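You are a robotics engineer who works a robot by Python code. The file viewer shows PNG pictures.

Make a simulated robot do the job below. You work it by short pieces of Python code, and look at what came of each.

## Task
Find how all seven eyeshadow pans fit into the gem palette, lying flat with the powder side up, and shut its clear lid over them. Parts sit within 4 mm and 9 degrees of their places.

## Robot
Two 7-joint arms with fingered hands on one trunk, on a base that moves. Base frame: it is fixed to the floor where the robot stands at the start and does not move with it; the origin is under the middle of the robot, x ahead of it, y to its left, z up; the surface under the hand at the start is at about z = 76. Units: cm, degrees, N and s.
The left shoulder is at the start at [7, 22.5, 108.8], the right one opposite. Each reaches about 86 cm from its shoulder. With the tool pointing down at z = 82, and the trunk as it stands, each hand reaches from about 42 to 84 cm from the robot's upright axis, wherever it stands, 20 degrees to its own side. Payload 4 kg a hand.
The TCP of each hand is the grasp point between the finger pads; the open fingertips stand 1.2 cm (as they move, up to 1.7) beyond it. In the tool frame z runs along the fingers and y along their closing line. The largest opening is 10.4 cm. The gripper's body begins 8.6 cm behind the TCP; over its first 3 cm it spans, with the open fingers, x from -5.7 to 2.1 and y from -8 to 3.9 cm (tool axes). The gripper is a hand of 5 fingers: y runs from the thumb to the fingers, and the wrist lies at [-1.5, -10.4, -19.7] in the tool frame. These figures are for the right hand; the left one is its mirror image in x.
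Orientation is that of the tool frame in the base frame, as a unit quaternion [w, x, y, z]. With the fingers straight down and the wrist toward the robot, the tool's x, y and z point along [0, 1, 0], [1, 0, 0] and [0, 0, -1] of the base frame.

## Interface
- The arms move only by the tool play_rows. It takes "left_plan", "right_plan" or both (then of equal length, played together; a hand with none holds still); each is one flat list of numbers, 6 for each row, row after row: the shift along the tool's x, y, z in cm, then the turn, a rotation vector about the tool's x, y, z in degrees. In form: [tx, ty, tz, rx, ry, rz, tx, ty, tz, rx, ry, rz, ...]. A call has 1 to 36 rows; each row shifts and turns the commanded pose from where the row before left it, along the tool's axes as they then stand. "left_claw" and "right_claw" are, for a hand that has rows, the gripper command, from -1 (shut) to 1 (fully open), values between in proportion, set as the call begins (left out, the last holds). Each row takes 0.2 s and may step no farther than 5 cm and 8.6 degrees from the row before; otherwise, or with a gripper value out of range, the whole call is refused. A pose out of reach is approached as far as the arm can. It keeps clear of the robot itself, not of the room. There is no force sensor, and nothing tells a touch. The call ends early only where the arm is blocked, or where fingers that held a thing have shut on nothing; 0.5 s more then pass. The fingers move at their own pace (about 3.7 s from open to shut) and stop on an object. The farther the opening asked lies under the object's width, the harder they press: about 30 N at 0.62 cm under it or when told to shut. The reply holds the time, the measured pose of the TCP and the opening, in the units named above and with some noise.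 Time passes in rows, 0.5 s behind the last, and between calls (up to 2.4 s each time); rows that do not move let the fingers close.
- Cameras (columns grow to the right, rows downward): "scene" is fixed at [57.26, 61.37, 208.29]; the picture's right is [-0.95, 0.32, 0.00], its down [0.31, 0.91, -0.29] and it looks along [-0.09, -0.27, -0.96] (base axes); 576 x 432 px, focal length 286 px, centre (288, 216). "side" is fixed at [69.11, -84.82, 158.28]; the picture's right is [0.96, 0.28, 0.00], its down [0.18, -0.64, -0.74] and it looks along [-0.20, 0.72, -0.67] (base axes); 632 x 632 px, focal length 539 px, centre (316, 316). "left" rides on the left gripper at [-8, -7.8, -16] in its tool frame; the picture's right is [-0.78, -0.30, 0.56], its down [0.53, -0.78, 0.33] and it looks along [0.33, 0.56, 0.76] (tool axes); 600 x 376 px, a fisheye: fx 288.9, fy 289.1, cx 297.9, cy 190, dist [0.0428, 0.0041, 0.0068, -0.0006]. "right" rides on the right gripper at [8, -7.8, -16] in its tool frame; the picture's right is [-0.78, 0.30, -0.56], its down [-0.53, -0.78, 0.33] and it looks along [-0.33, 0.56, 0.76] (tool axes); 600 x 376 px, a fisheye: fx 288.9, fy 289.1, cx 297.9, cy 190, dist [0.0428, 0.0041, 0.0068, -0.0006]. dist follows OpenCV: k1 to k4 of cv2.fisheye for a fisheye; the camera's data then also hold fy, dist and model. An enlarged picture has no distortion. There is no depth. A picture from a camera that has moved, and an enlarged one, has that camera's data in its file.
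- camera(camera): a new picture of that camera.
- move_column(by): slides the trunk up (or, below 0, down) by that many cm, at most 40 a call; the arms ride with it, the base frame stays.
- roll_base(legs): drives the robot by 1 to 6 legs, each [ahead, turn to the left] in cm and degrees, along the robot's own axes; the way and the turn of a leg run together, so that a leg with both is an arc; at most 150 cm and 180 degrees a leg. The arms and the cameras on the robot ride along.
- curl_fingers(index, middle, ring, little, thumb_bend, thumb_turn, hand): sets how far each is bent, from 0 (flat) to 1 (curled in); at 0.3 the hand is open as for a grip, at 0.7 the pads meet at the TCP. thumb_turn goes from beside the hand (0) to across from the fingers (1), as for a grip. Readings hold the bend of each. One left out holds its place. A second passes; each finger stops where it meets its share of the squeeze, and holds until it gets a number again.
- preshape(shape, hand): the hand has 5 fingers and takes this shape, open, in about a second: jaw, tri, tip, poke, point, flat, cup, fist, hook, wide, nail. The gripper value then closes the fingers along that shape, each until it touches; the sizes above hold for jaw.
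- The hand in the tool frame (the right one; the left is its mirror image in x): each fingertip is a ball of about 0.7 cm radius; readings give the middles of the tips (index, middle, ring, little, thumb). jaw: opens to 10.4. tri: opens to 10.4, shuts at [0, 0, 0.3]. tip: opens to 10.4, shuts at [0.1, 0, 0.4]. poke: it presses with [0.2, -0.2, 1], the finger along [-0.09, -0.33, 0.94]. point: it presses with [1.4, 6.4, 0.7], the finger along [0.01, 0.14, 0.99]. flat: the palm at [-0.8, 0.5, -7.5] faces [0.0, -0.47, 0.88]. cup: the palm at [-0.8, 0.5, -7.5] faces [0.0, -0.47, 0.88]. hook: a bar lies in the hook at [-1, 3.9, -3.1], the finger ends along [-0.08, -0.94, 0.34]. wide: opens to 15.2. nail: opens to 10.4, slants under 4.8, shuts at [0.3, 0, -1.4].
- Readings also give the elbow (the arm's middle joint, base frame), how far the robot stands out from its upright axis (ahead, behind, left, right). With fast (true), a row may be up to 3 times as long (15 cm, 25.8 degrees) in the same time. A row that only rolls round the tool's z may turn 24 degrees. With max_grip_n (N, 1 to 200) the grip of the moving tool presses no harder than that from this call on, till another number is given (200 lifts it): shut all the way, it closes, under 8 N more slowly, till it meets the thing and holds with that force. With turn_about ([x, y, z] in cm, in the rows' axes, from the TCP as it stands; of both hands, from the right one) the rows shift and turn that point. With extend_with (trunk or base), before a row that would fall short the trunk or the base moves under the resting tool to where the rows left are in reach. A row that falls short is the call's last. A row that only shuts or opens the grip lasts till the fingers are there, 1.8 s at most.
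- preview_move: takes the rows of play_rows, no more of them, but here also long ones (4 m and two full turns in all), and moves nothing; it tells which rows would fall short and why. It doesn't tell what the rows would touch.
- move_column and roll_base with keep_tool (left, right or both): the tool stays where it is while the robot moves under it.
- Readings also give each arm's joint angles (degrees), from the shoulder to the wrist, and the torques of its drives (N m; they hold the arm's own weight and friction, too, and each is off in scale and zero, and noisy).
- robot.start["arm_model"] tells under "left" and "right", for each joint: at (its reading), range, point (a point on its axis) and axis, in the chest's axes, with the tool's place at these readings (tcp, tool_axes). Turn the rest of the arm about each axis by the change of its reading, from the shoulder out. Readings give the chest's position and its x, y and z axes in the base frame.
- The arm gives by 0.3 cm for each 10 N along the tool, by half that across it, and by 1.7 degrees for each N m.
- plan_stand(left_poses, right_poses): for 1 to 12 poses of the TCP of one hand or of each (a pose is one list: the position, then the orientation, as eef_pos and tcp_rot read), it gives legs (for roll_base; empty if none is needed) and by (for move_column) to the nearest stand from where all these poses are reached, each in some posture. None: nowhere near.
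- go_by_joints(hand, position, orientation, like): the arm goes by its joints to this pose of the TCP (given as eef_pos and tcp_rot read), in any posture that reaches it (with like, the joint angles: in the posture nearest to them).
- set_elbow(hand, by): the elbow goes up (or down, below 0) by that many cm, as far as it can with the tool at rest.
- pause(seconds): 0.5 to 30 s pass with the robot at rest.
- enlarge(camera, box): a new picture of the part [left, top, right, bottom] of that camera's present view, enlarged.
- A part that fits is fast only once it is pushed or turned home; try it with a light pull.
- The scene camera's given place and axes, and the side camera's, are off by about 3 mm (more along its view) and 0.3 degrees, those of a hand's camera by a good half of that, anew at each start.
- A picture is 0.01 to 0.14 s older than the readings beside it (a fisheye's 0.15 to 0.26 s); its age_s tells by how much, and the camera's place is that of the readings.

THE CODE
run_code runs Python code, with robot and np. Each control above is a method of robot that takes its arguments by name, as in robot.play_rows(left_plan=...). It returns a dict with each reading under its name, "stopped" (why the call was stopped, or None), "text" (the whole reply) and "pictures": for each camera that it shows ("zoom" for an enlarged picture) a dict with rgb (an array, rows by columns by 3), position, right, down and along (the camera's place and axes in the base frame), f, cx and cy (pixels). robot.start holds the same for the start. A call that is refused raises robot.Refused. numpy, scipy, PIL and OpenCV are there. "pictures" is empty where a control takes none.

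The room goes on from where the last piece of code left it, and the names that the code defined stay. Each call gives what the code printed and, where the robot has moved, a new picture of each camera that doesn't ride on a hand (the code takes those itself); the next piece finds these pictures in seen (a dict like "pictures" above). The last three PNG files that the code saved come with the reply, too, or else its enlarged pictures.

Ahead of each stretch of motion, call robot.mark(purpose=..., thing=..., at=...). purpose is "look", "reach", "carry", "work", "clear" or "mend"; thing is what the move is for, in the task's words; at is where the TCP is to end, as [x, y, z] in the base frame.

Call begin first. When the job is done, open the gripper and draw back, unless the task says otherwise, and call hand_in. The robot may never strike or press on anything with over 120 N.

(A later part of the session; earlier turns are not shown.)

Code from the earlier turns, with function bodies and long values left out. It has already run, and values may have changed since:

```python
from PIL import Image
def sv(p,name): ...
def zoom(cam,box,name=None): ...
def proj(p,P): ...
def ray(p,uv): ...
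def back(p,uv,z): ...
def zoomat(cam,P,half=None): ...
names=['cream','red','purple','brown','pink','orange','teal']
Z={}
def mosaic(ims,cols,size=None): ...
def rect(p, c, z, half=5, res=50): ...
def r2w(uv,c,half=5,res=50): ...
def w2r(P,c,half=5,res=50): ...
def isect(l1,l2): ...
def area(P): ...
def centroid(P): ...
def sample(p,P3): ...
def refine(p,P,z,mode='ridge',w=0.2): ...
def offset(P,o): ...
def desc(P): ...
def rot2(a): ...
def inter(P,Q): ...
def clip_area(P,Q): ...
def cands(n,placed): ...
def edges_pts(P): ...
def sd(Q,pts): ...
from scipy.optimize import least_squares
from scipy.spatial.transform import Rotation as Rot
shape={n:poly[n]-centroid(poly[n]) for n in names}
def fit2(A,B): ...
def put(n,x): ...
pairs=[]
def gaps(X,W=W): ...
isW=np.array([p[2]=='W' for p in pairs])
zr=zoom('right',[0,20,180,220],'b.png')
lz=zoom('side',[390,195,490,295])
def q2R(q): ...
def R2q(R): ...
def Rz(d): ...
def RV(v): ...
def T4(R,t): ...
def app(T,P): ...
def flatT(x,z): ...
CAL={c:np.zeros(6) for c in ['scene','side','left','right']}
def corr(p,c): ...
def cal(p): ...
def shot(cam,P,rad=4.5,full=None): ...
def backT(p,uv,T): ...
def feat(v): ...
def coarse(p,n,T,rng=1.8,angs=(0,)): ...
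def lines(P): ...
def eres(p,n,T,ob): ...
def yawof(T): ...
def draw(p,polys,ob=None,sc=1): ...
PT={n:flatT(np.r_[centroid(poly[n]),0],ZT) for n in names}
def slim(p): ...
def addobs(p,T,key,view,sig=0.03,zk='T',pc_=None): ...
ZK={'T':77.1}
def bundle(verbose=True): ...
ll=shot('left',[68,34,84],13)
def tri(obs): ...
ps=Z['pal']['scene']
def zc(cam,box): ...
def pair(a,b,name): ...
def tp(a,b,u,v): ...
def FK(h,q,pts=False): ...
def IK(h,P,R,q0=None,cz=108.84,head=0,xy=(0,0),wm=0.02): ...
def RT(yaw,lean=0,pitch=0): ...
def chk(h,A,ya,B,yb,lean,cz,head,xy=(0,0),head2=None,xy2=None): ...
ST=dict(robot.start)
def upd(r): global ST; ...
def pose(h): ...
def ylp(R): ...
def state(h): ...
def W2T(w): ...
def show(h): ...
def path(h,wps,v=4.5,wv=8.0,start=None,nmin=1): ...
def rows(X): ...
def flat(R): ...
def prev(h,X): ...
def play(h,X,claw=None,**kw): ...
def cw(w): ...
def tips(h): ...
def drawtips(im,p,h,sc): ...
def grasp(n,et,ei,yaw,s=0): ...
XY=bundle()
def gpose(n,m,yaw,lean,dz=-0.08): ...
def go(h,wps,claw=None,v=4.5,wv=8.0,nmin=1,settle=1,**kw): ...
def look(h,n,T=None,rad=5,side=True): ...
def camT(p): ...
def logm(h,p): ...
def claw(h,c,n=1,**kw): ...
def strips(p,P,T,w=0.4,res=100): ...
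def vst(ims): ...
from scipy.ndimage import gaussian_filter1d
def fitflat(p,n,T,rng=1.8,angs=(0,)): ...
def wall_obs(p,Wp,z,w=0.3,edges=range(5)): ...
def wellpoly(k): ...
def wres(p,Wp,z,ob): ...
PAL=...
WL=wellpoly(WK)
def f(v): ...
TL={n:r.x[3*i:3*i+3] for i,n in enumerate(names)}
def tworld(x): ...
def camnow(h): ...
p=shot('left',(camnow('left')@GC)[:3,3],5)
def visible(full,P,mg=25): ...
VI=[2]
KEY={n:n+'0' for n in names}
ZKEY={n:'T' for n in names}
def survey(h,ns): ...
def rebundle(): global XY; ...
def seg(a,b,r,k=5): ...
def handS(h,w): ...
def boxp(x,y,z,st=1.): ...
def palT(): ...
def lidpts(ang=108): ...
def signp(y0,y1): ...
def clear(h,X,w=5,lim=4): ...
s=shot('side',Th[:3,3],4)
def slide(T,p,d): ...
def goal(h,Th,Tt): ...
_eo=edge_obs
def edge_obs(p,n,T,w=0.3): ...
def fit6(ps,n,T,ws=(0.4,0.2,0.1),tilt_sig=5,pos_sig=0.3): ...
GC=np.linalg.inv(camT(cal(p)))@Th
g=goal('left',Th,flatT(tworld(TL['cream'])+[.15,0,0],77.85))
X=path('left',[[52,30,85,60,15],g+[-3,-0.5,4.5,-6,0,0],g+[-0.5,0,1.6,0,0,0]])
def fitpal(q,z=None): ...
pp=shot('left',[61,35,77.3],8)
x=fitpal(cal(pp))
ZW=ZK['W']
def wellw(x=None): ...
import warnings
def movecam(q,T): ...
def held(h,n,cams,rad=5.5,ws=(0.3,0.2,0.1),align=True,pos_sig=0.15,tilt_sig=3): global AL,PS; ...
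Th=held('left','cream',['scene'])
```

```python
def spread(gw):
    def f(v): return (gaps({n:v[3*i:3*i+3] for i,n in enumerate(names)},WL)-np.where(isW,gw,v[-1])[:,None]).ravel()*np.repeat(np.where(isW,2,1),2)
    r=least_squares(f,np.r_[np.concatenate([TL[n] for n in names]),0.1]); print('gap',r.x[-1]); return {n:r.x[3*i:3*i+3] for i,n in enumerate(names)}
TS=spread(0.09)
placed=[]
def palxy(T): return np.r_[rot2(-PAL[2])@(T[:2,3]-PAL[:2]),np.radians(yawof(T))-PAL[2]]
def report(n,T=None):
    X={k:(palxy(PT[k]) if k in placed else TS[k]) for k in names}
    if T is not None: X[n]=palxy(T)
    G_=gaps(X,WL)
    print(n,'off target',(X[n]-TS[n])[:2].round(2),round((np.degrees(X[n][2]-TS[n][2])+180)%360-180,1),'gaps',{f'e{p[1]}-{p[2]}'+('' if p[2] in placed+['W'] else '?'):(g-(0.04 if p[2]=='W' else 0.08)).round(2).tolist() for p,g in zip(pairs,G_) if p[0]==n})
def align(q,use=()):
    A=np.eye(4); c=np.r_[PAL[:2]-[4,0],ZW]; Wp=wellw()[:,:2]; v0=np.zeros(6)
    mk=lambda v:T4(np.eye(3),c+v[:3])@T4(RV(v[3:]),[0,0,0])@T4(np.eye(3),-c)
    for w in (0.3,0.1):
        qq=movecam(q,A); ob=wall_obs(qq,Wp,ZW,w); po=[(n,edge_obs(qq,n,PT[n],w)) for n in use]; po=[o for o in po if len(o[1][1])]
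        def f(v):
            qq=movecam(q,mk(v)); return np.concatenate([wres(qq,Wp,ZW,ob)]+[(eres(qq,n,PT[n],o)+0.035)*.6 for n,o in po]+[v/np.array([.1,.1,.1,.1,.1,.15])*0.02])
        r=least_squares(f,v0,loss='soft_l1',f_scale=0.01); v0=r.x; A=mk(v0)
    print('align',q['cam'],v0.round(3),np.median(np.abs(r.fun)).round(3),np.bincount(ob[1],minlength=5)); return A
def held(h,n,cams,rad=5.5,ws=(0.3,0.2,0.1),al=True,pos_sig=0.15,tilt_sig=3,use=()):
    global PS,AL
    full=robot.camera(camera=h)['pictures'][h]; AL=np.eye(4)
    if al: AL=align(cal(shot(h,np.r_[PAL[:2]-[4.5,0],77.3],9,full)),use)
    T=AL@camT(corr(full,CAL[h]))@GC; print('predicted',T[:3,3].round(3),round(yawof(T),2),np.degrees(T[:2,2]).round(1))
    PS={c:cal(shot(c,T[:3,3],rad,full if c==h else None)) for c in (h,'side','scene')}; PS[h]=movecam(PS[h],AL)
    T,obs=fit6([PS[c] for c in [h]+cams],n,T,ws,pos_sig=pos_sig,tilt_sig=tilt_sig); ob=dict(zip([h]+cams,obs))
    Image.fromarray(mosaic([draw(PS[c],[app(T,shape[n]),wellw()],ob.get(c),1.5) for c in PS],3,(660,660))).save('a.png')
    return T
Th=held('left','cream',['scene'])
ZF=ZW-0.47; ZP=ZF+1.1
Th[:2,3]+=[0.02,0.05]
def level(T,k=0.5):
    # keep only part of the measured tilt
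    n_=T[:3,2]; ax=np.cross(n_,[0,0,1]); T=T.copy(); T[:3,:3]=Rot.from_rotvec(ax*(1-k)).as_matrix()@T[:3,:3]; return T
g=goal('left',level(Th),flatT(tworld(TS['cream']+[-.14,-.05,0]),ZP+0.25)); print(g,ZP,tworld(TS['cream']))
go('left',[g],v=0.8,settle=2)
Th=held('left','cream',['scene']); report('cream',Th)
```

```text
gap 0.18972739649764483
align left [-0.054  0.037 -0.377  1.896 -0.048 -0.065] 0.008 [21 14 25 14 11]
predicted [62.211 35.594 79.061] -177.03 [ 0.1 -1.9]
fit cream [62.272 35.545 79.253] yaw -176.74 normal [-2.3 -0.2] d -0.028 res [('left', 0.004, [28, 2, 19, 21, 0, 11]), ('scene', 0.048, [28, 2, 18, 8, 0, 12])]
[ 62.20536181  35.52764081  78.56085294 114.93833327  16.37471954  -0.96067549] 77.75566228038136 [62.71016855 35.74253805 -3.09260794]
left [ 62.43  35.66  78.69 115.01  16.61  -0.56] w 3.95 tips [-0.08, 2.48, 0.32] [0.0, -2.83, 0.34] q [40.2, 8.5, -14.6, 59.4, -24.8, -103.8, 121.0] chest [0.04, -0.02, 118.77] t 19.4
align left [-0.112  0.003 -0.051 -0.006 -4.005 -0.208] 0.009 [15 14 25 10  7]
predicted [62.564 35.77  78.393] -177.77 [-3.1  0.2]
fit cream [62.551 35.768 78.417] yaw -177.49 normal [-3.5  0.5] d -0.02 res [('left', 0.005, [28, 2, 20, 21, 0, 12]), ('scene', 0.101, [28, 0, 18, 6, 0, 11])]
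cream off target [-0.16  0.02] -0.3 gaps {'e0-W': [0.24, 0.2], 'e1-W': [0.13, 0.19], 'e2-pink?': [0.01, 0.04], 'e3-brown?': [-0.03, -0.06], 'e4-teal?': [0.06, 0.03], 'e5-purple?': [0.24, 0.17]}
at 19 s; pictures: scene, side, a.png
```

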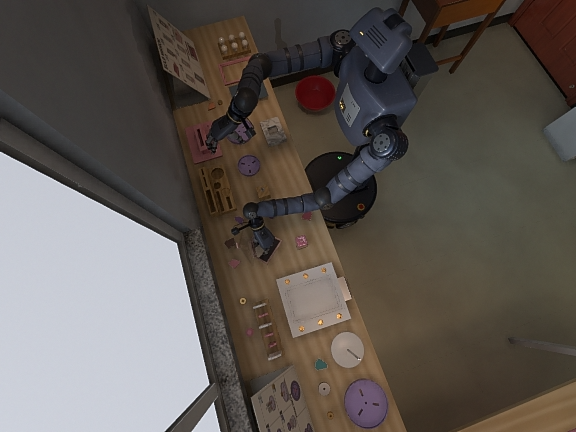

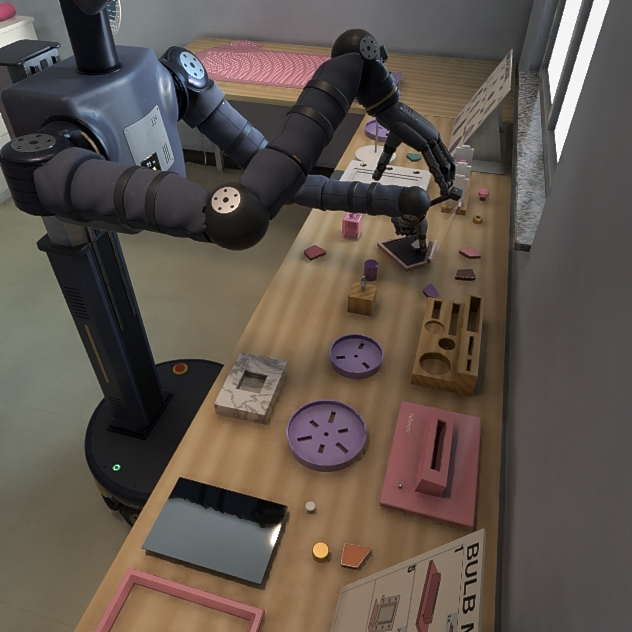

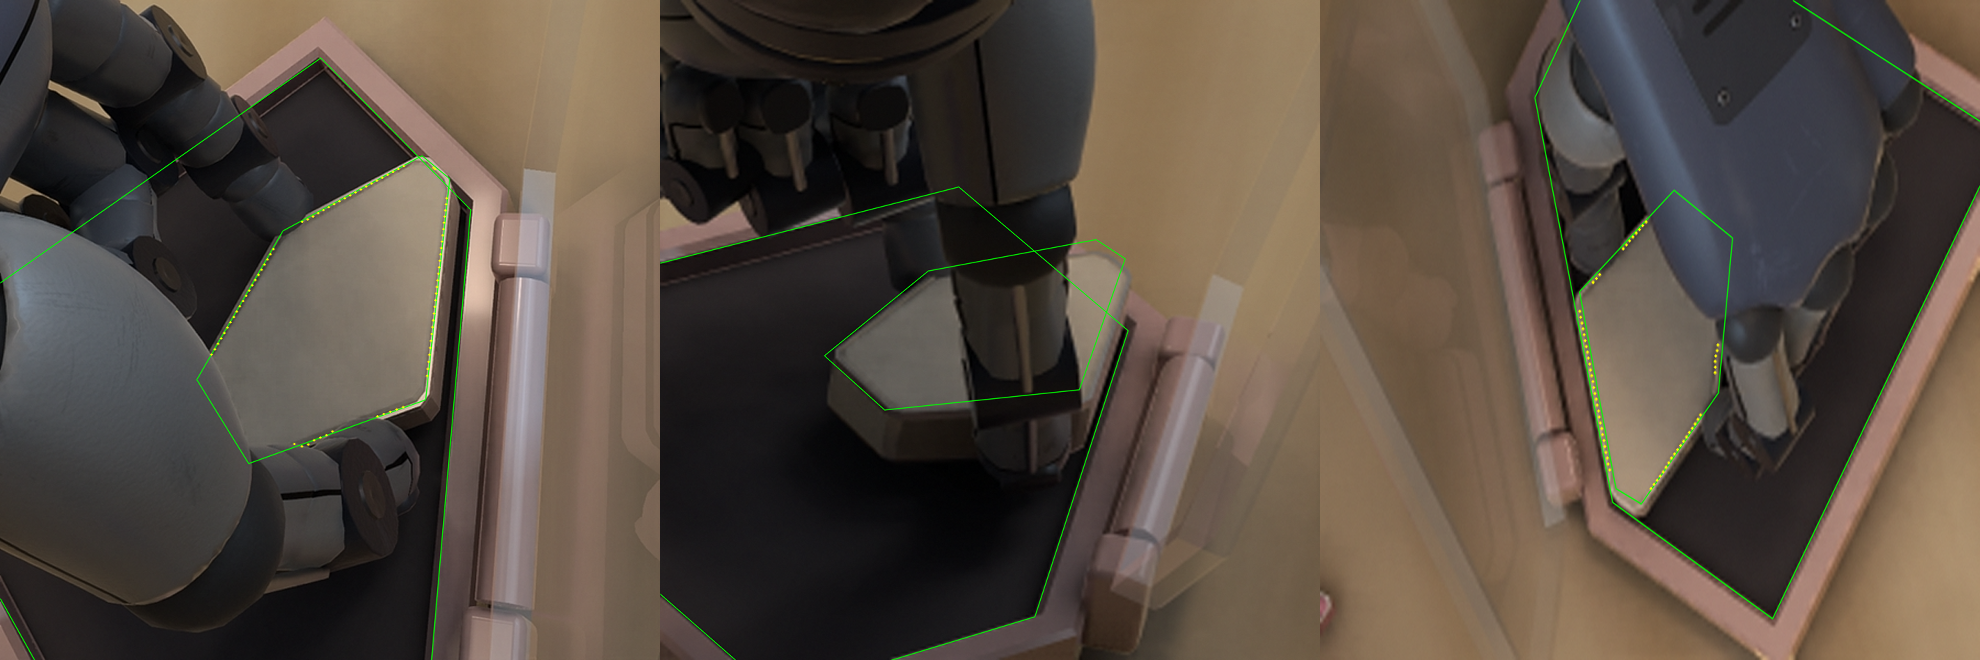

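```python
def rob(r,s): return np.sign(r)*s*np.sqrt(np.log1p((r/s)**2))
def wall_obs(p,Wp,z,w=0.3,edges=range(5)):
    N,D=lines(Wp); UV=[];I=[]; s=np.arange(-w-.12,w+.12,0.005); H,Wd=p['rgb'].shape[:2]
    ker=np.r_[np.ones(20),0,-np.ones(20)]/20
    for i in edges:
        a,b=Wp[i],Wp[(i+1)%5]; l=np.linalg.norm(b-a); d=(b-a)/l
        for t in np.linspace(0.3,l-0.3,int(l*3)):
            c=np.r_[a+t*d,z]; vv=p['position']-c
            if vv[:2]@N[i]>0.8*vv[2]: continue
            u=proj(p,c)
            if not(15<u[0]<Wd-15 and 15<u[1]<H-15): continue
            pts=a+(t+np.linspace(-.15,.15,9))[:,None,None]*d+s[None,:,None]*N[i]
            v=sample(p,app(T4(np.eye(3),[0,0,z]),pts)).mean(0)
            g0=np.convolve(np.log(v[:,0]+5),ker,'same'); j=24+g0[24:-24].argmax()
            g=gaussian_filter1d(v[:,0],2.5,order=1); k=(10 if p['cam'] in('scene','side') else 6); j2=j-4+g[j-4:j+k].argmax()
            e=v[j+14]; ins=v[j-20:j-8].mean(0)
            if g0[j]>0.3 and 1.15<e[0]/e[1]<1.7 and e[2]/e[1]>0.8 and ins[0]/ins[1]<1.6 and .8<ins[2]/ins[1]<1.3: UV.append(proj(p,np.r_[a+t*d+s[j2]*N[i],z])); I.append(i)
    return np.array(UV).reshape(-1,2),np.array(I,int)
def align(q,use=()):
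    global ALQ,ALO
    A=np.eye(4); c=np.r_[PAL[:2]-[4,0],ZW]; Wp=wellw()[:,:2]; v0=np.zeros(6)
    mk=lambda v:T4(np.eye(3),c+v[:3])@T4(RV(v[3:]),[0,0,0])@T4(np.eye(3),-c)
    for w in (0.3,0.1):
        qq=movecam(q,A); ob=wall_obs(qq,Wp,ZW,w); po=[(n,edge_obs(qq,n,PT[n],w)) for n in use]; po=[o for o in po if len(o[1][1])]
        def f(v):
            qq=movecam(q,mk(v)); return np.r_[rob(np.concatenate([wres(qq,Wp,ZW,ob)]+[(eres(qq,n,PT[n],o)+0.035) for n,o in po]),w/5)*.4,v/np.array([.1,.1,.1,.1,.1,.15])*0.02]
        r=least_squares(f,v0); v0=r.x; A=mk(v0)
    ALQ=movecam(q,A); ALO=ob
    print('align',q['cam'],v0.round(3),(np.median(np.abs(r.fun))/.4).round(3),np.bincount(ob[1],minlength=5)); return A
def fit6(ps,n,T,ws=(0.4,0.2,0.1),tilt_sig=5,pos_sig=0.3):
    T0=T.copy()
    for w in ws:
        obs=[edge_obs(q,n,T,w) for q in ps]
        def f(v):
            Tn=T@T4(RV(v[3:6]),v[:3]); D=np.linalg.inv(T0)@Tn; rv=np.degrees(Rot.from_matrix(D[:3,:3]).as_rotvec())
            return np.concatenate([rob(eres(q,n,Tn,o)+v[6]+(0.035 if q['cam']!='scene' else 0.05),w/5)*(.6 if q['cam'] in('left','right') else 0.4) for q,o in zip(ps,obs) if len(o[1])]+[rv[:2]/tilt_sig*0.02,[D[2,3]/pos_sig*0.02,v[6]/0.02*0.02]])
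        r=least_squares(f,np.zeros(7)); T=T@T4(RV(r.x[3:6]),r.x[:3])
    print('fit',n,T[:3,3].round(3),'yaw',round(yawof(T),2),'normal',np.degrees(T[:2,2]).round(1),'d',r.x[6].round(3),'res',[(q['cam'],np.median(np.abs(eres(q,n,T,o)+0.04+r.x[6])).round(3).item(),np.bincount(o[1]).tolist()) for q,o in zip(ps,obs) if len(o[1])])
    return T,obs
for c in ('scene','side'): fitpal(cal(shot(c,[60,34,77.3],9)))
Th=held('left','cream',['scene']); report('cream',Th)
Image.fromarray(draw(ALQ,[wellw()],ALO,2)).save('b.png')
Image.fromarray(draw(PS['scene'],[wellw(),app(Th,shape['cream'])],None,3)).save('c.png')
```

```text
pal scene [64.531 34.002] -2.7 [ 0  0  7 12 34] 65
pal side [64.536 34.013] -2.8 [ 0  0 22  0 24] 49
align left [-0.084  0.084 -0.161  0.008 -0.008  0.064] 0.005 [15 14 19  9  5]
predicted [62.67  35.86  78.131] -177.5 [0.9 0.2]
fit cream [62.696 35.812 78.289] yaw -177.09 normal [-0.  1.] d -0.014 res [('left', 0.007, [28, 2, 20, 21, 0, 13]), ('scene', 0.008, [28, 2, 19, 7, 0, 12])]
cream off target [-0.02  0.07] 0.1 gaps {'e0-W': [0.08, 0.08], 'e1-W': [-0.0, 0.06], 'e2-pink?': [0.03, 0.08], 'e3-brown?': [0.08, 0.07], 'e4-teal?': [0.19, 0.18], 'e5-purple?': [0.2, 0.16]}
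at 19 s; pictures: a.png, b.png, c.png
```

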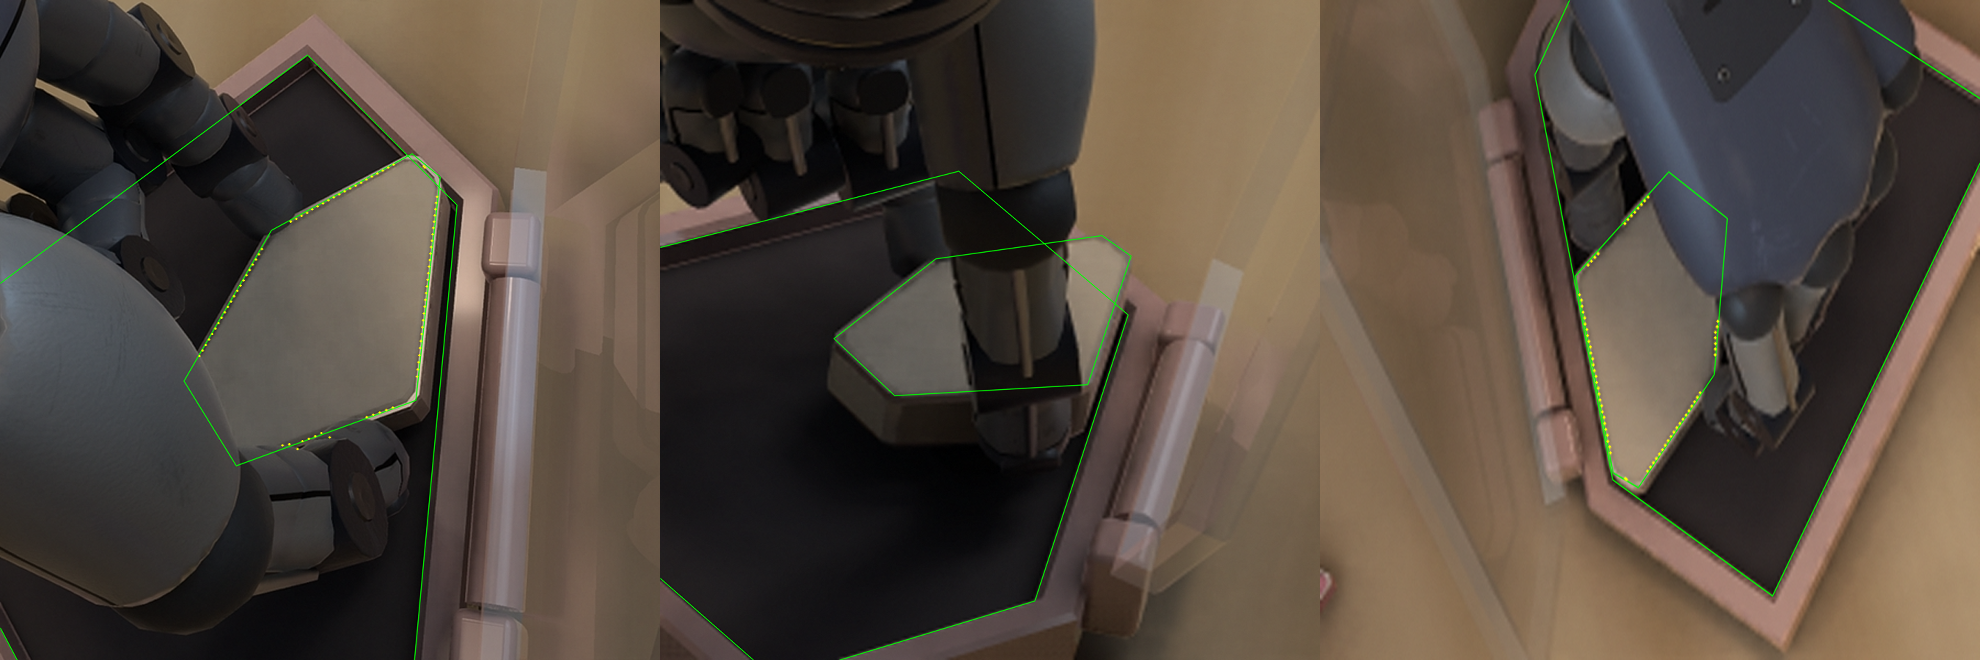

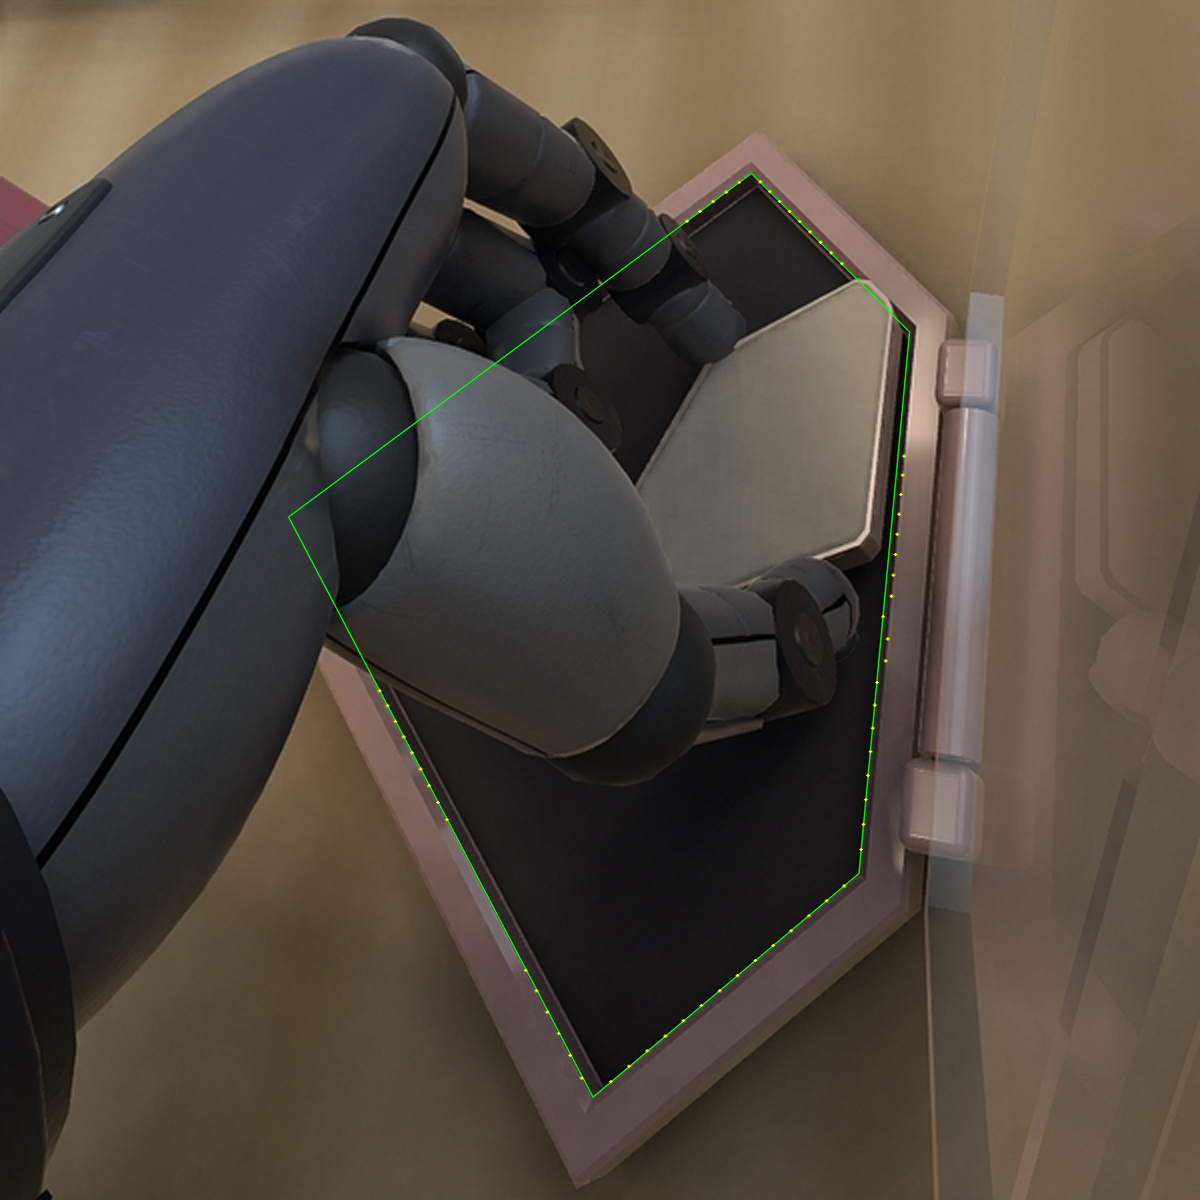

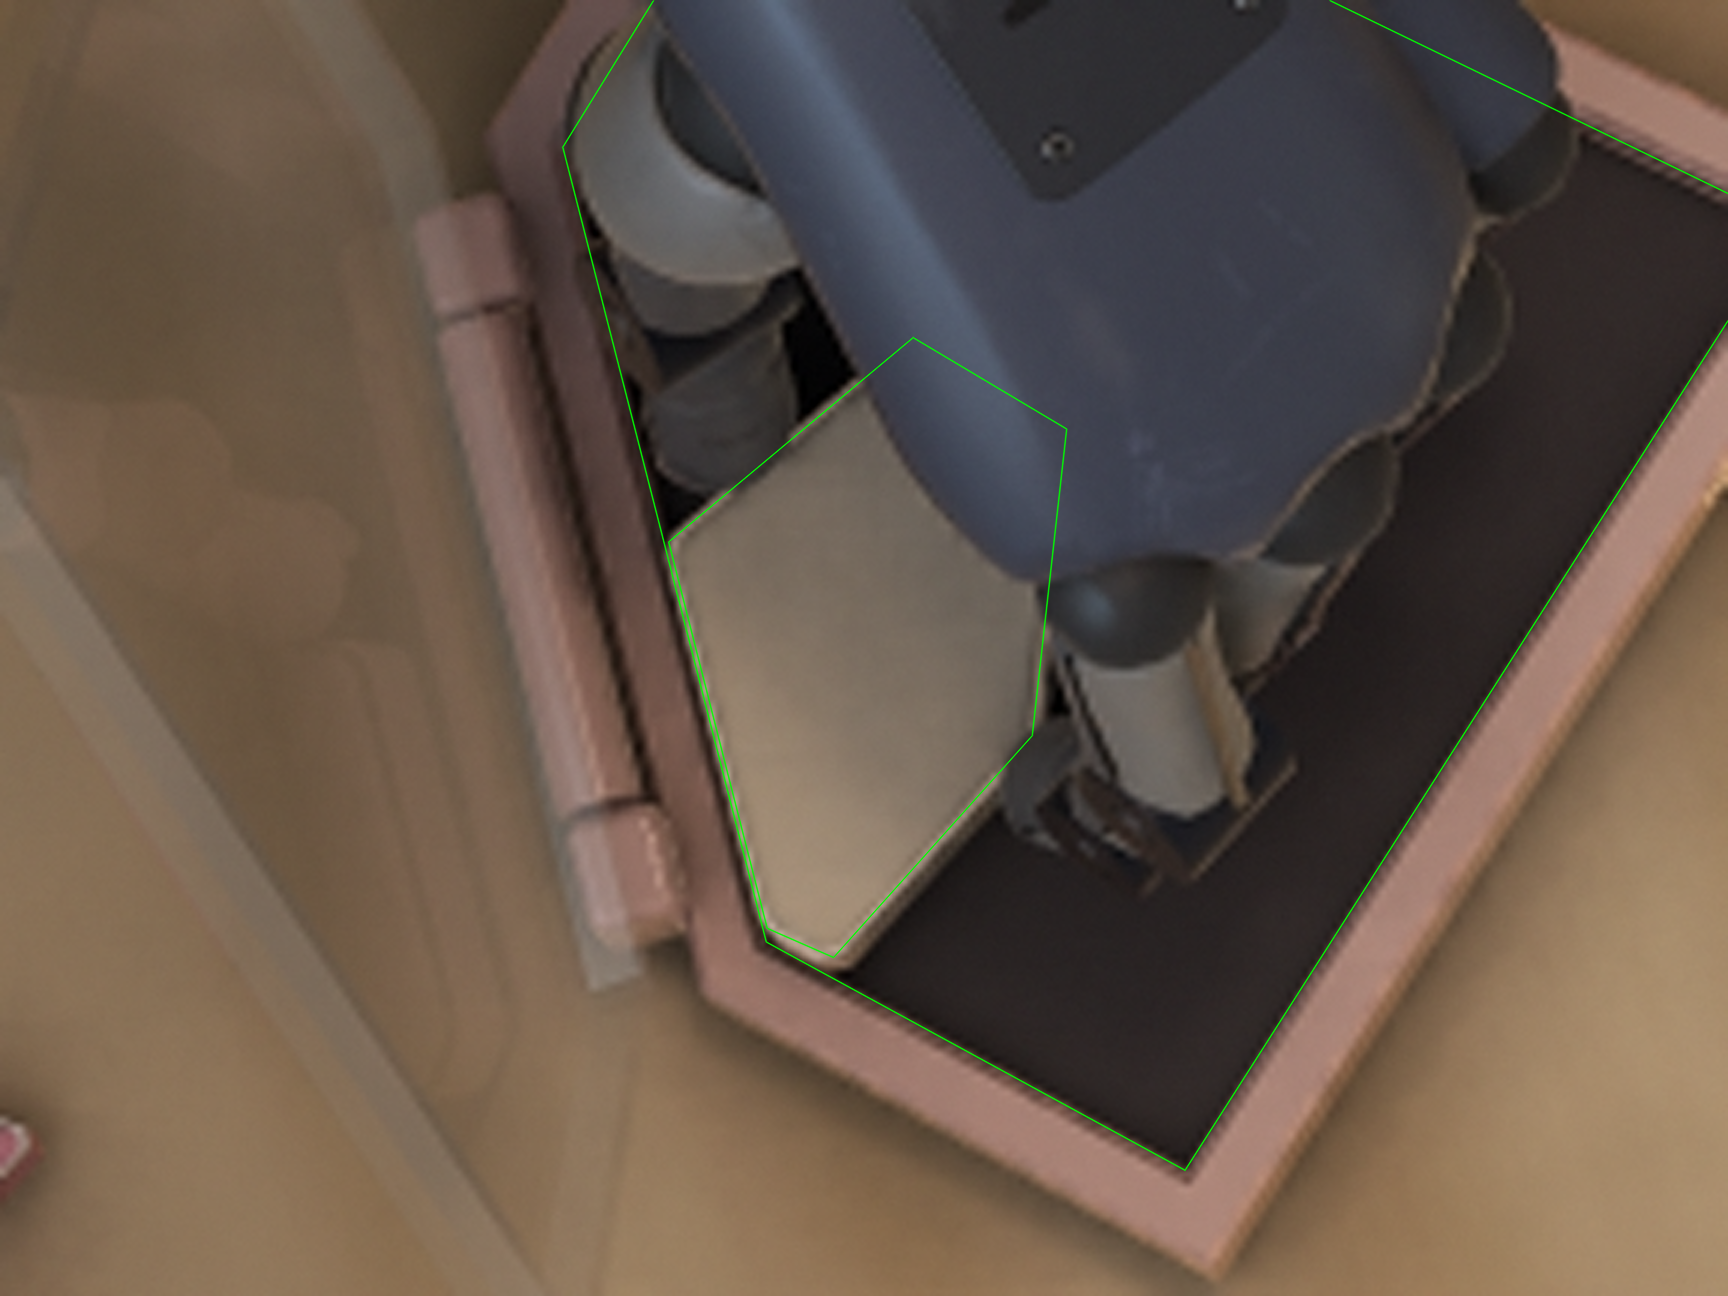

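```python
def nudge(h,d,claw=None,v=0.5,settle=2,**kw):
    d=np.r_[d,np.zeros(6-len(d))]; return go(h,[state(h)+d],claw,v=v,settle=settle,**kw)
GC=np.linalg.inv(camT(PS['left']))@Th
nudge('left',[0,-0.1,-0.48])
Th=held('left','cream',['scene']); report('cream',Th)
```

```text
left [ 62.3   35.49  78.22 115.01  16.61  -0.56] w 3.95 tips [-0.08, 2.48, 0.32] [0.0, -2.83, 0.34] q [40.0, 8.3, -14.6, 58.8, -24.9, -103.3, 121.4] chest [0.05, -0.02, 118.77] t 20.5
align left [-0.103  0.09  -0.224 -0.001 -0.013  0.019] 0.006 [14 14 22 12  6]
predicted [62.67  35.749 77.838] -177.06 [-0.   1.1]
fit cream [62.66  35.747 77.823] yaw -176.97 normal [0.3 0.9] d -0.012 res [('left', 0.008, [28, 2, 20, 21, 0, 13]), ('scene', 0.012, [28, 2, 19, 7, 0, 13])]
cream off target [-0.05  0.  ] 0.2 gaps {'e0-W': [0.11, 0.11], 'e1-W': [0.07, 0.13], 'e2-pink?': [0.06, 0.12], 'e3-brown?': [0.07, 0.07], 'e4-teal?': [0.12, 0.11], 'e5-purple?': [0.15, 0.11]}
at 21 s; pictures: scene, side, a.png
```

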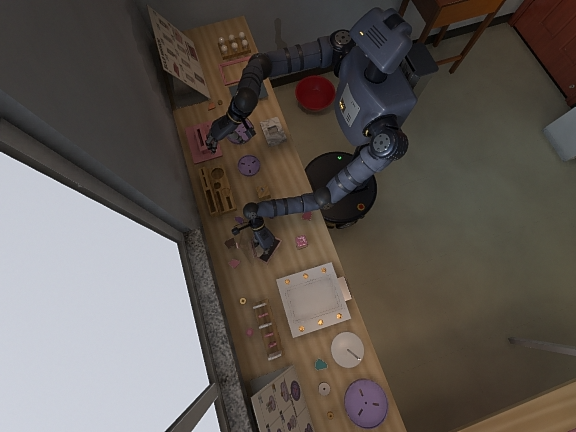

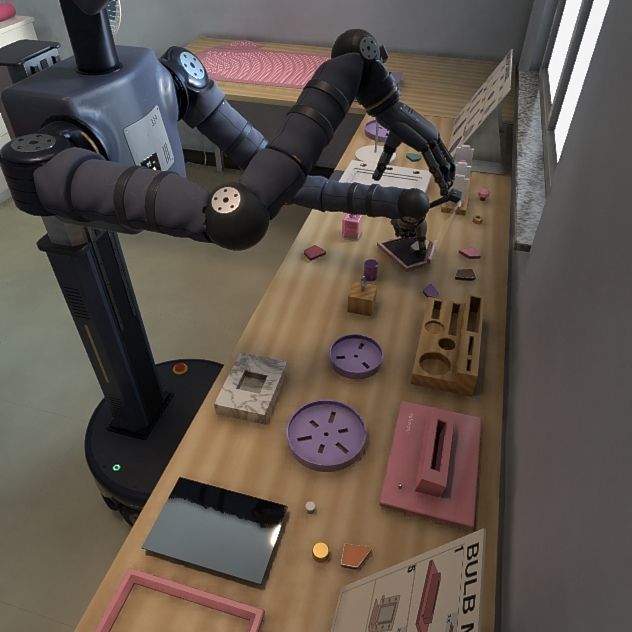

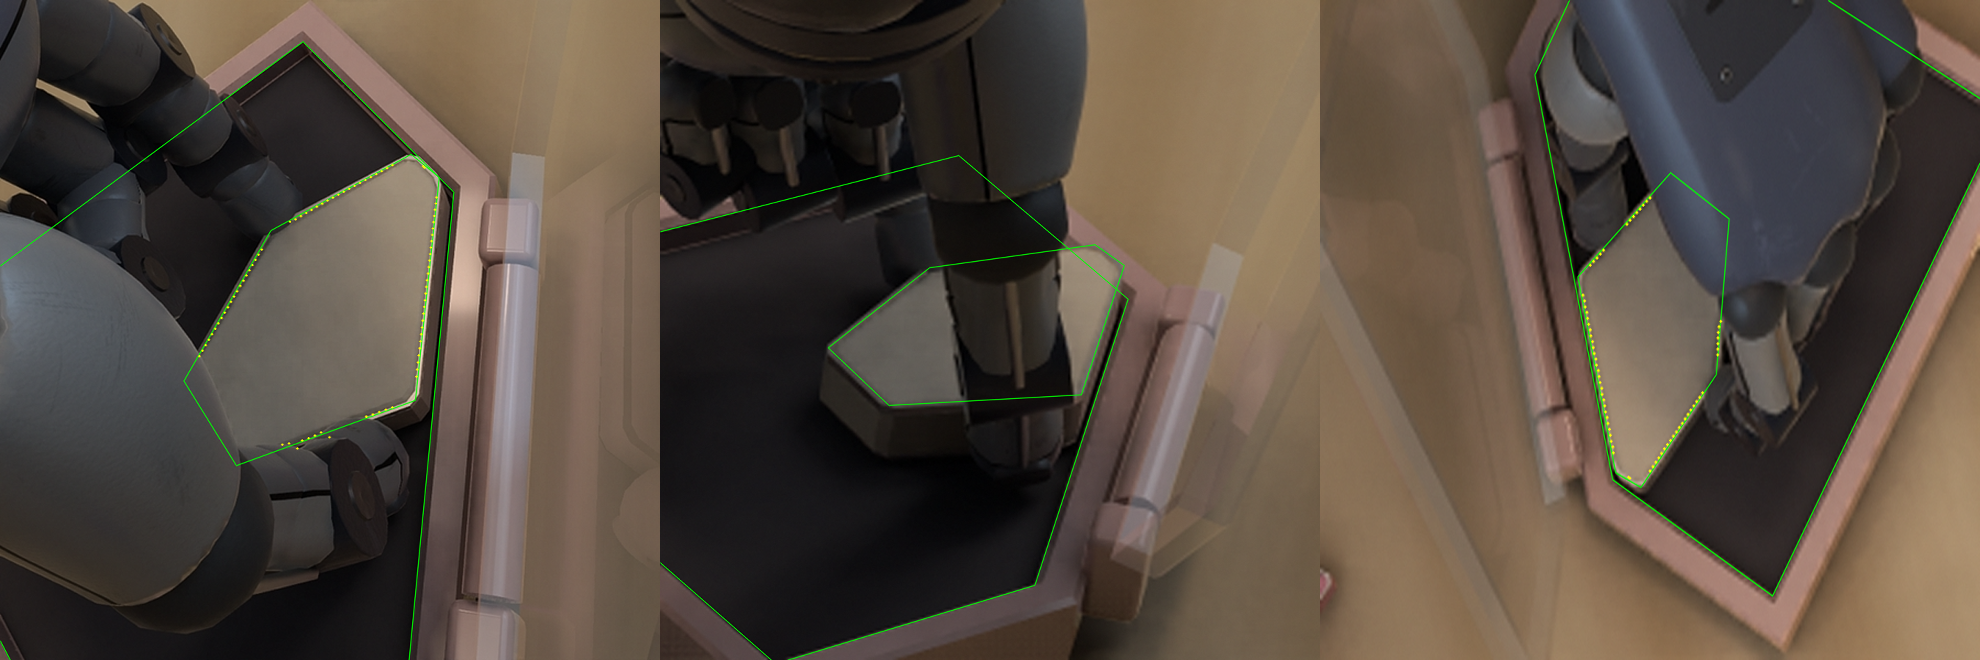

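```python
nudge('left',[0.11,-0.01,-0.06],settle=1)
robot.mark(purpose='clear',thing='cream eyeshadow pan',at=[60,34,84])
claw('left',cw(4.8))
Th=held('left','cream',['scene']); report('cream',Th)
```

```text
left [ 62.29  35.64  78.15 115.01  16.61  -0.56] w 3.96 tips [-0.08, 2.48, 0.32] [0.0, -2.83, 0.34] q [40.2, 8.2, -14.6, 58.3, -25.0, -103.1, 121.5] chest [0.04, -0.02, 118.77] t 21.0
left [ 62.3   35.64  78.14 115.01  16.61  -0.56] w 4.63 tips [-0.06, 2.95, 0.45] [0.01, -3.14, 0.3] q [40.2, 8.2, -14.6, 58.3, -25.0, -103.0, 121.5] chest [0.04, -0.02, 118.77] t 22.0
align left [-0.034  0.001 -0.109  0.    -0.008  0.016] 0.003 [16 14 25 11  6]
predicted [62.805 35.737 77.733] -177.03 [-0.1  1. ]
fit cream [62.778 35.697 77.768] yaw -176.97 normal [-0.6  0. ] d -0.011 res [('left', 0.007, [28, 2, 20, 21, 0, 21]), ('scene', 0.011, [28, 2, 20, 7, 0, 19])]
cream off target [ 0.07 -0.04] 0.2 gaps {'e0-W': [-0.01, -0.01], 'e1-W': [0.02, 0.08], 'e2-pink?': [0.16, 0.22], 'e3-brown?': [0.2, 0.2], 'e4-teal?': [0.18, 0.17], 'e5-purple?': [0.06, 0.02]}
at 22 s; pictures: scene, side, a.png
```

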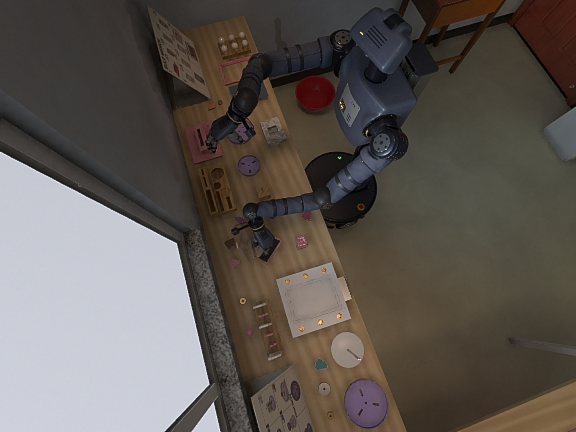

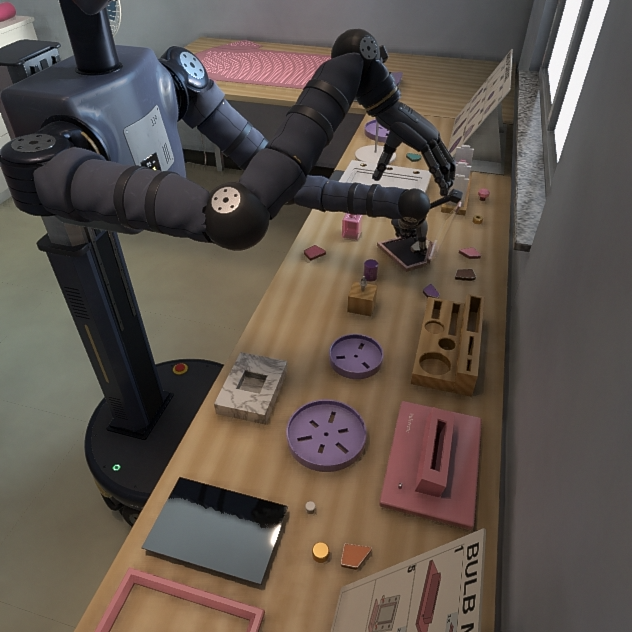

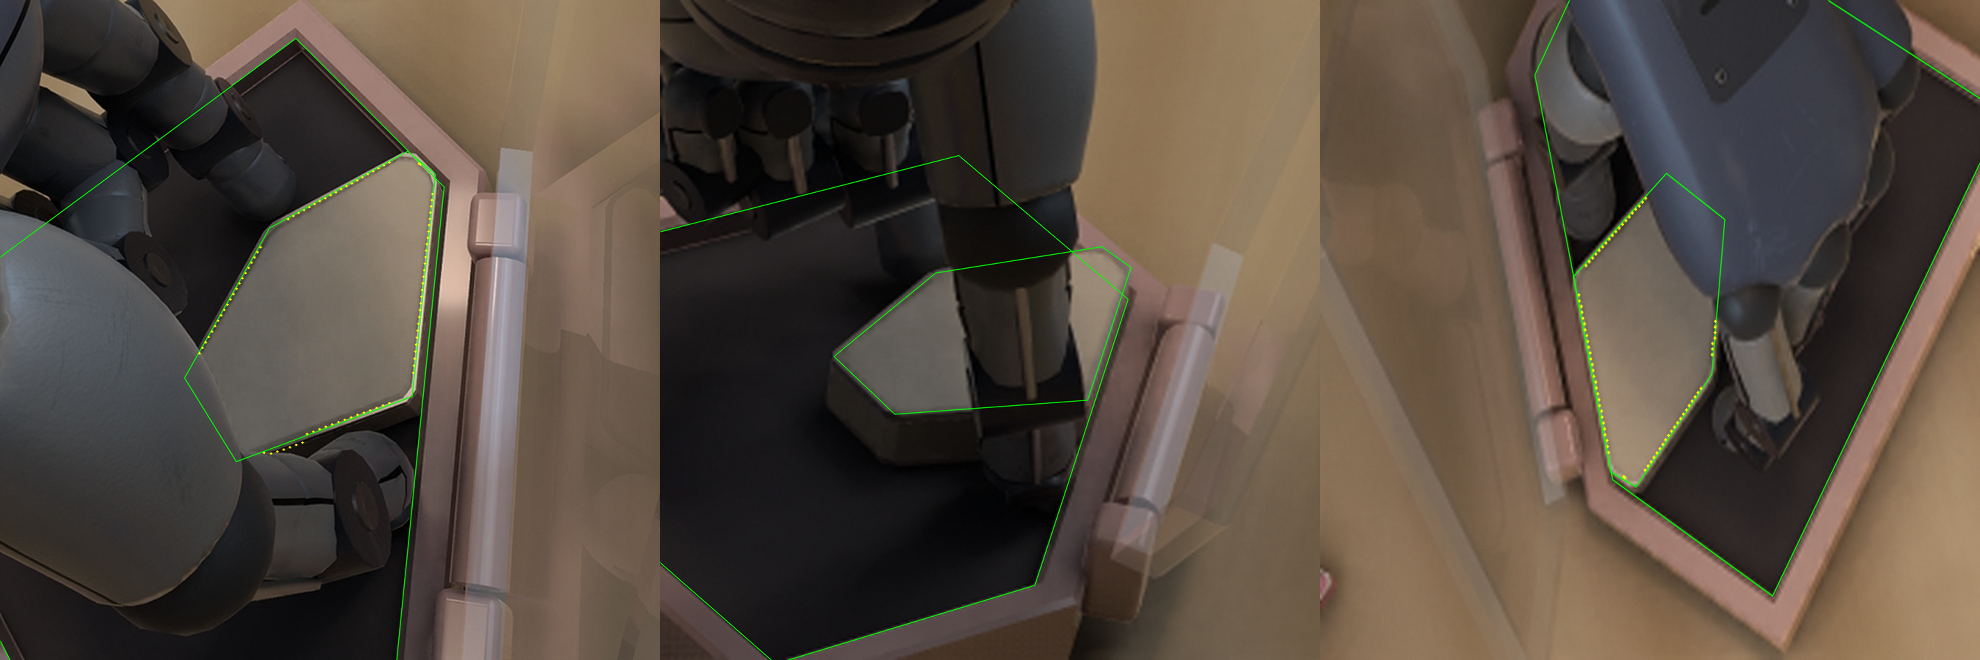

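```python
placed.append('cream'); PT['cream']=flatT(np.r_[Th[:2,3],np.radians(yawof(Th))],ZP); KEY['cream']='cream1'; ZKEY['cream']='P'
def meas(h): return T4(q2R(ST[h+'_tcp_rot']),ST[h+'_eef_pos'])
EST={h:meas(h) for h in('left','right')}
EST['left'][:3,3]=[62.41,35.58,78.15]
def pose(h): return EST[h].copy()
def blend(A,B,k,kr=None):
    kr=k if kr is None else kr
    return T4(A[:3,:3]@Rot.from_rotvec(kr*Rot.from_matrix(A[:3,:3].T@B[:3,:3]).as_rotvec()).as_matrix(),A[:3,3]+k*(B[:3,3]-A[:3,3]))
def track(h,R,stopped):
    T=EST[h]
    for r_ in R: T=T@T4(RV(r_[3:]),r_[:3])
    M=meas(h); L=np.abs(R).sum(); e=np.linalg.norm(M[:3,3]-T[:3,3])
    if e>0.3: print('tracking error',(M[:3,3]-T[:3,3]).round(2))
    EST[h]=M if stopped else blend(T,M,0.6 if L>20 else 0.3 if L>1 else 0.0,0.35 if L>3 else 0)
def play(h,X,claw=None,**kw):
    R=rows(X)
    for i in range(0,len(R),36):
        a={h+'_plan':flat(R[i:i+36])}
        if claw is not None and i==0: a[h+'_claw']=float(claw)
        r=upd(robot.play_rows(**a,**kw)); track(h,R[i:i+36],r['stopped'])
        if r['stopped']: break
    show(h); return r
PIN=np.array([0,-0.12,0.38])
m,w=grasp('purple',0,3,36.3,0.0)
for lean in (0,-10,-18):
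    g=gpose('purple',m,36.3,lean); print(lean,g); clear('left',[g,g+[0,0,4,0,0,0]],4.5)
g=gpose('purple',m,36.3,-15)
d25=np.array([np.cos(np.radians(25)),np.sin(np.radians(25)),0])
for back_ in (0,1.7):
    Tt=flatT(tworld(TS['purple'])-back_*d25,ZP)@np.linalg.inv(PT['purple'])@W2T(g); gp=np.r_[Tt[:3,3],ylp(Tt[:3,:3])]; print(gp); clear('left',gp,3.5)
s0=state('left')
X=path('left',[s0+[-.1,0,2,0,0,0],[59,31,85,95,10],[62,20.5,86,50,-10],g+[-.5,0,4.5,0,0,0],g+[0,0,2.5,0,0,0]]); clear('left',X,4.8); prev('left',X); print(len(X))
```

```text
edge 0 at 1.24 of 2.17 off normal 2.3
 edge 3 at 1.71 of 4.28 off normal 1.6
 width 2.91 mid [-0.12 -0.09]
0 [67.70849581 18.56984273 77.13262052 36.3         0.          0.        ]
clearance {'lid': (0.0, 0, [5.0, 3.0, -4.0]), 'org': (3.0, 0, [-0.0, -3.0, -4.0])}
-10 [ 67.74756057  18.5166625   77.12684747  36.3        -10.           0.        ]
clearance {'lid': (0.8, 0, [5.0, 3.0, -4.0]), 'org': (2.3, 0, [-0.0, -3.0, -4.0])}
-18 [ 67.77801382  18.47520543  77.114022    36.3        -18.           0.        ]
clearance {'lid': (1.7, 0, [5.0, 3.0, -4.0]), 'org': (1.7, 0, [-0.0, -3.0, -4.0])}
[ 63.0361921   31.3760955   78.04271409  -1.21775255 -15.           0.        ]
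clearance {'lid': (-0.9, 0, [-1.0, 4.0, -4.0])}
[ 61.49546886  30.65764446  78.04271409  -1.21775255 -15.           0.        ]
clearance {'lid': (-0.5, 0, [-0.0, 4.0, -2.0])}
clearance {'lid': (0.8, 0, [-0.0, -3.0, 0.0]), 'org': (2.7, 14, [-0.0, -3.0, -2.0])}
every row is in reach
left fingertips at the last pose, as now bent (base frame): [[70.0, 20.3, 79.2], [67.8, 17.9, 85.1], [66.7, 18.8, 86.1], [66.1, 19.5, 87.0], [65.1, 16.6, 79.3]]
15
at 22 s; pictures: scene, side
```

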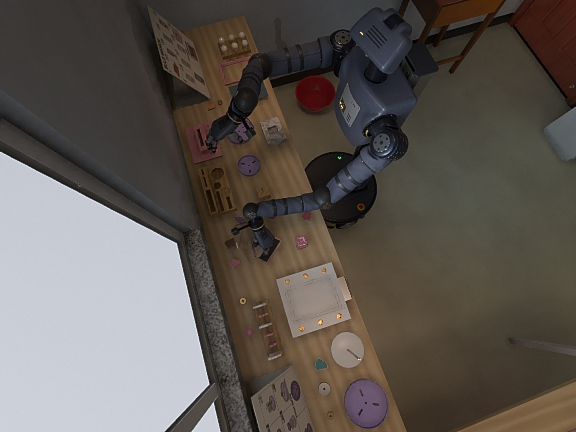

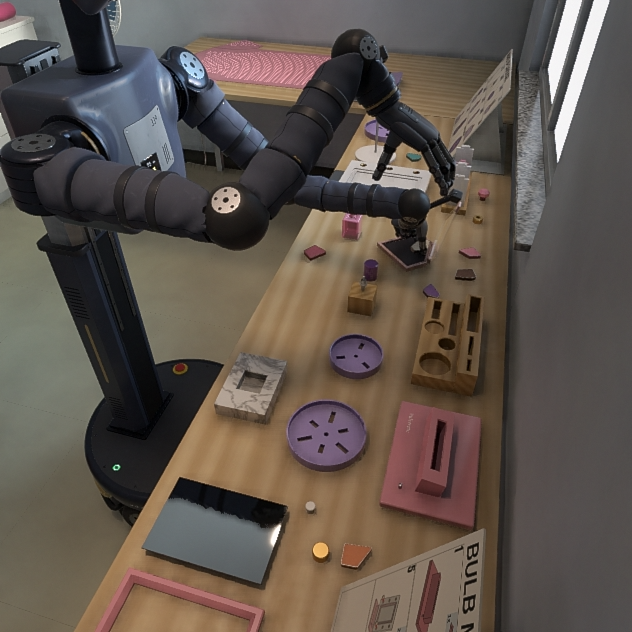

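```python
Ti=np.linalg.inv(W2T([41.88,20.07,83.99,-14.91,15.01,0.09]))
for k,(u,v) in dict(DIP=((785,495),(433,198)),PIP=((852,285),(268,18)),tIP=((185,226),(653,913)),mDIP=((576,111),(258,497))).items():
    print(k,app(Ti,tri([(s,np.array(u)/1.5),(p,np.array(v)/2)])).round(2))
print('px/cm',1.5*s['f']/((np.array([44,19,85])-s['position'])@s['along']))
HX,HZ=1.15,77.6
def lidout(ang,t):
    o=[(0.4,4.75),(4.3,8.85),(13.9,0),(4.3,-8.85),(0.4,-4.75)]; a=np.radians(ang)
    return app(palT(),[[HX-r_*np.cos(a)+t*np.sin(a),y,HZ+r_*np.sin(a)+t*np.cos(a)] for r_,y in o])
def tabout(ang,t):
    a=np.radians(ang); return app(palT(),[[HX-r_*np.cos(a)+t*np.sin(a),y,HZ+r_*np.sin(a)+t*np.cos(a)] for r_,y in [(13.3,1.15),(15.3,1.15),(15.3,-1.15),(13.3,-1.15)]])
L=[lidout(106.5,0),lidout(106.5,.45),tabout(106.5,0)]
q=dict(cal(ll)); q['rgb']=np.clip(q['rgb']*1.7,0,255)
Image.fromarray(mosaic([draw(q,L,None,1.6),draw(cal(zr),L,None,1.6),draw(cal(ps),L,None,2),draw(cal(lz),L,None,1.5)],2,(900,900))).save('a.png')
```

```text
DIP [-0.74  3.35 -0.83]
PIP [-1.15  3.95 -3.41]
tIP [-0.75 -3.68 -1.5 ]
mDIP [ 0.26 -0.05 -3.57]
px/cm 100.82215847045865
at 22 s; pictures: a.png
```

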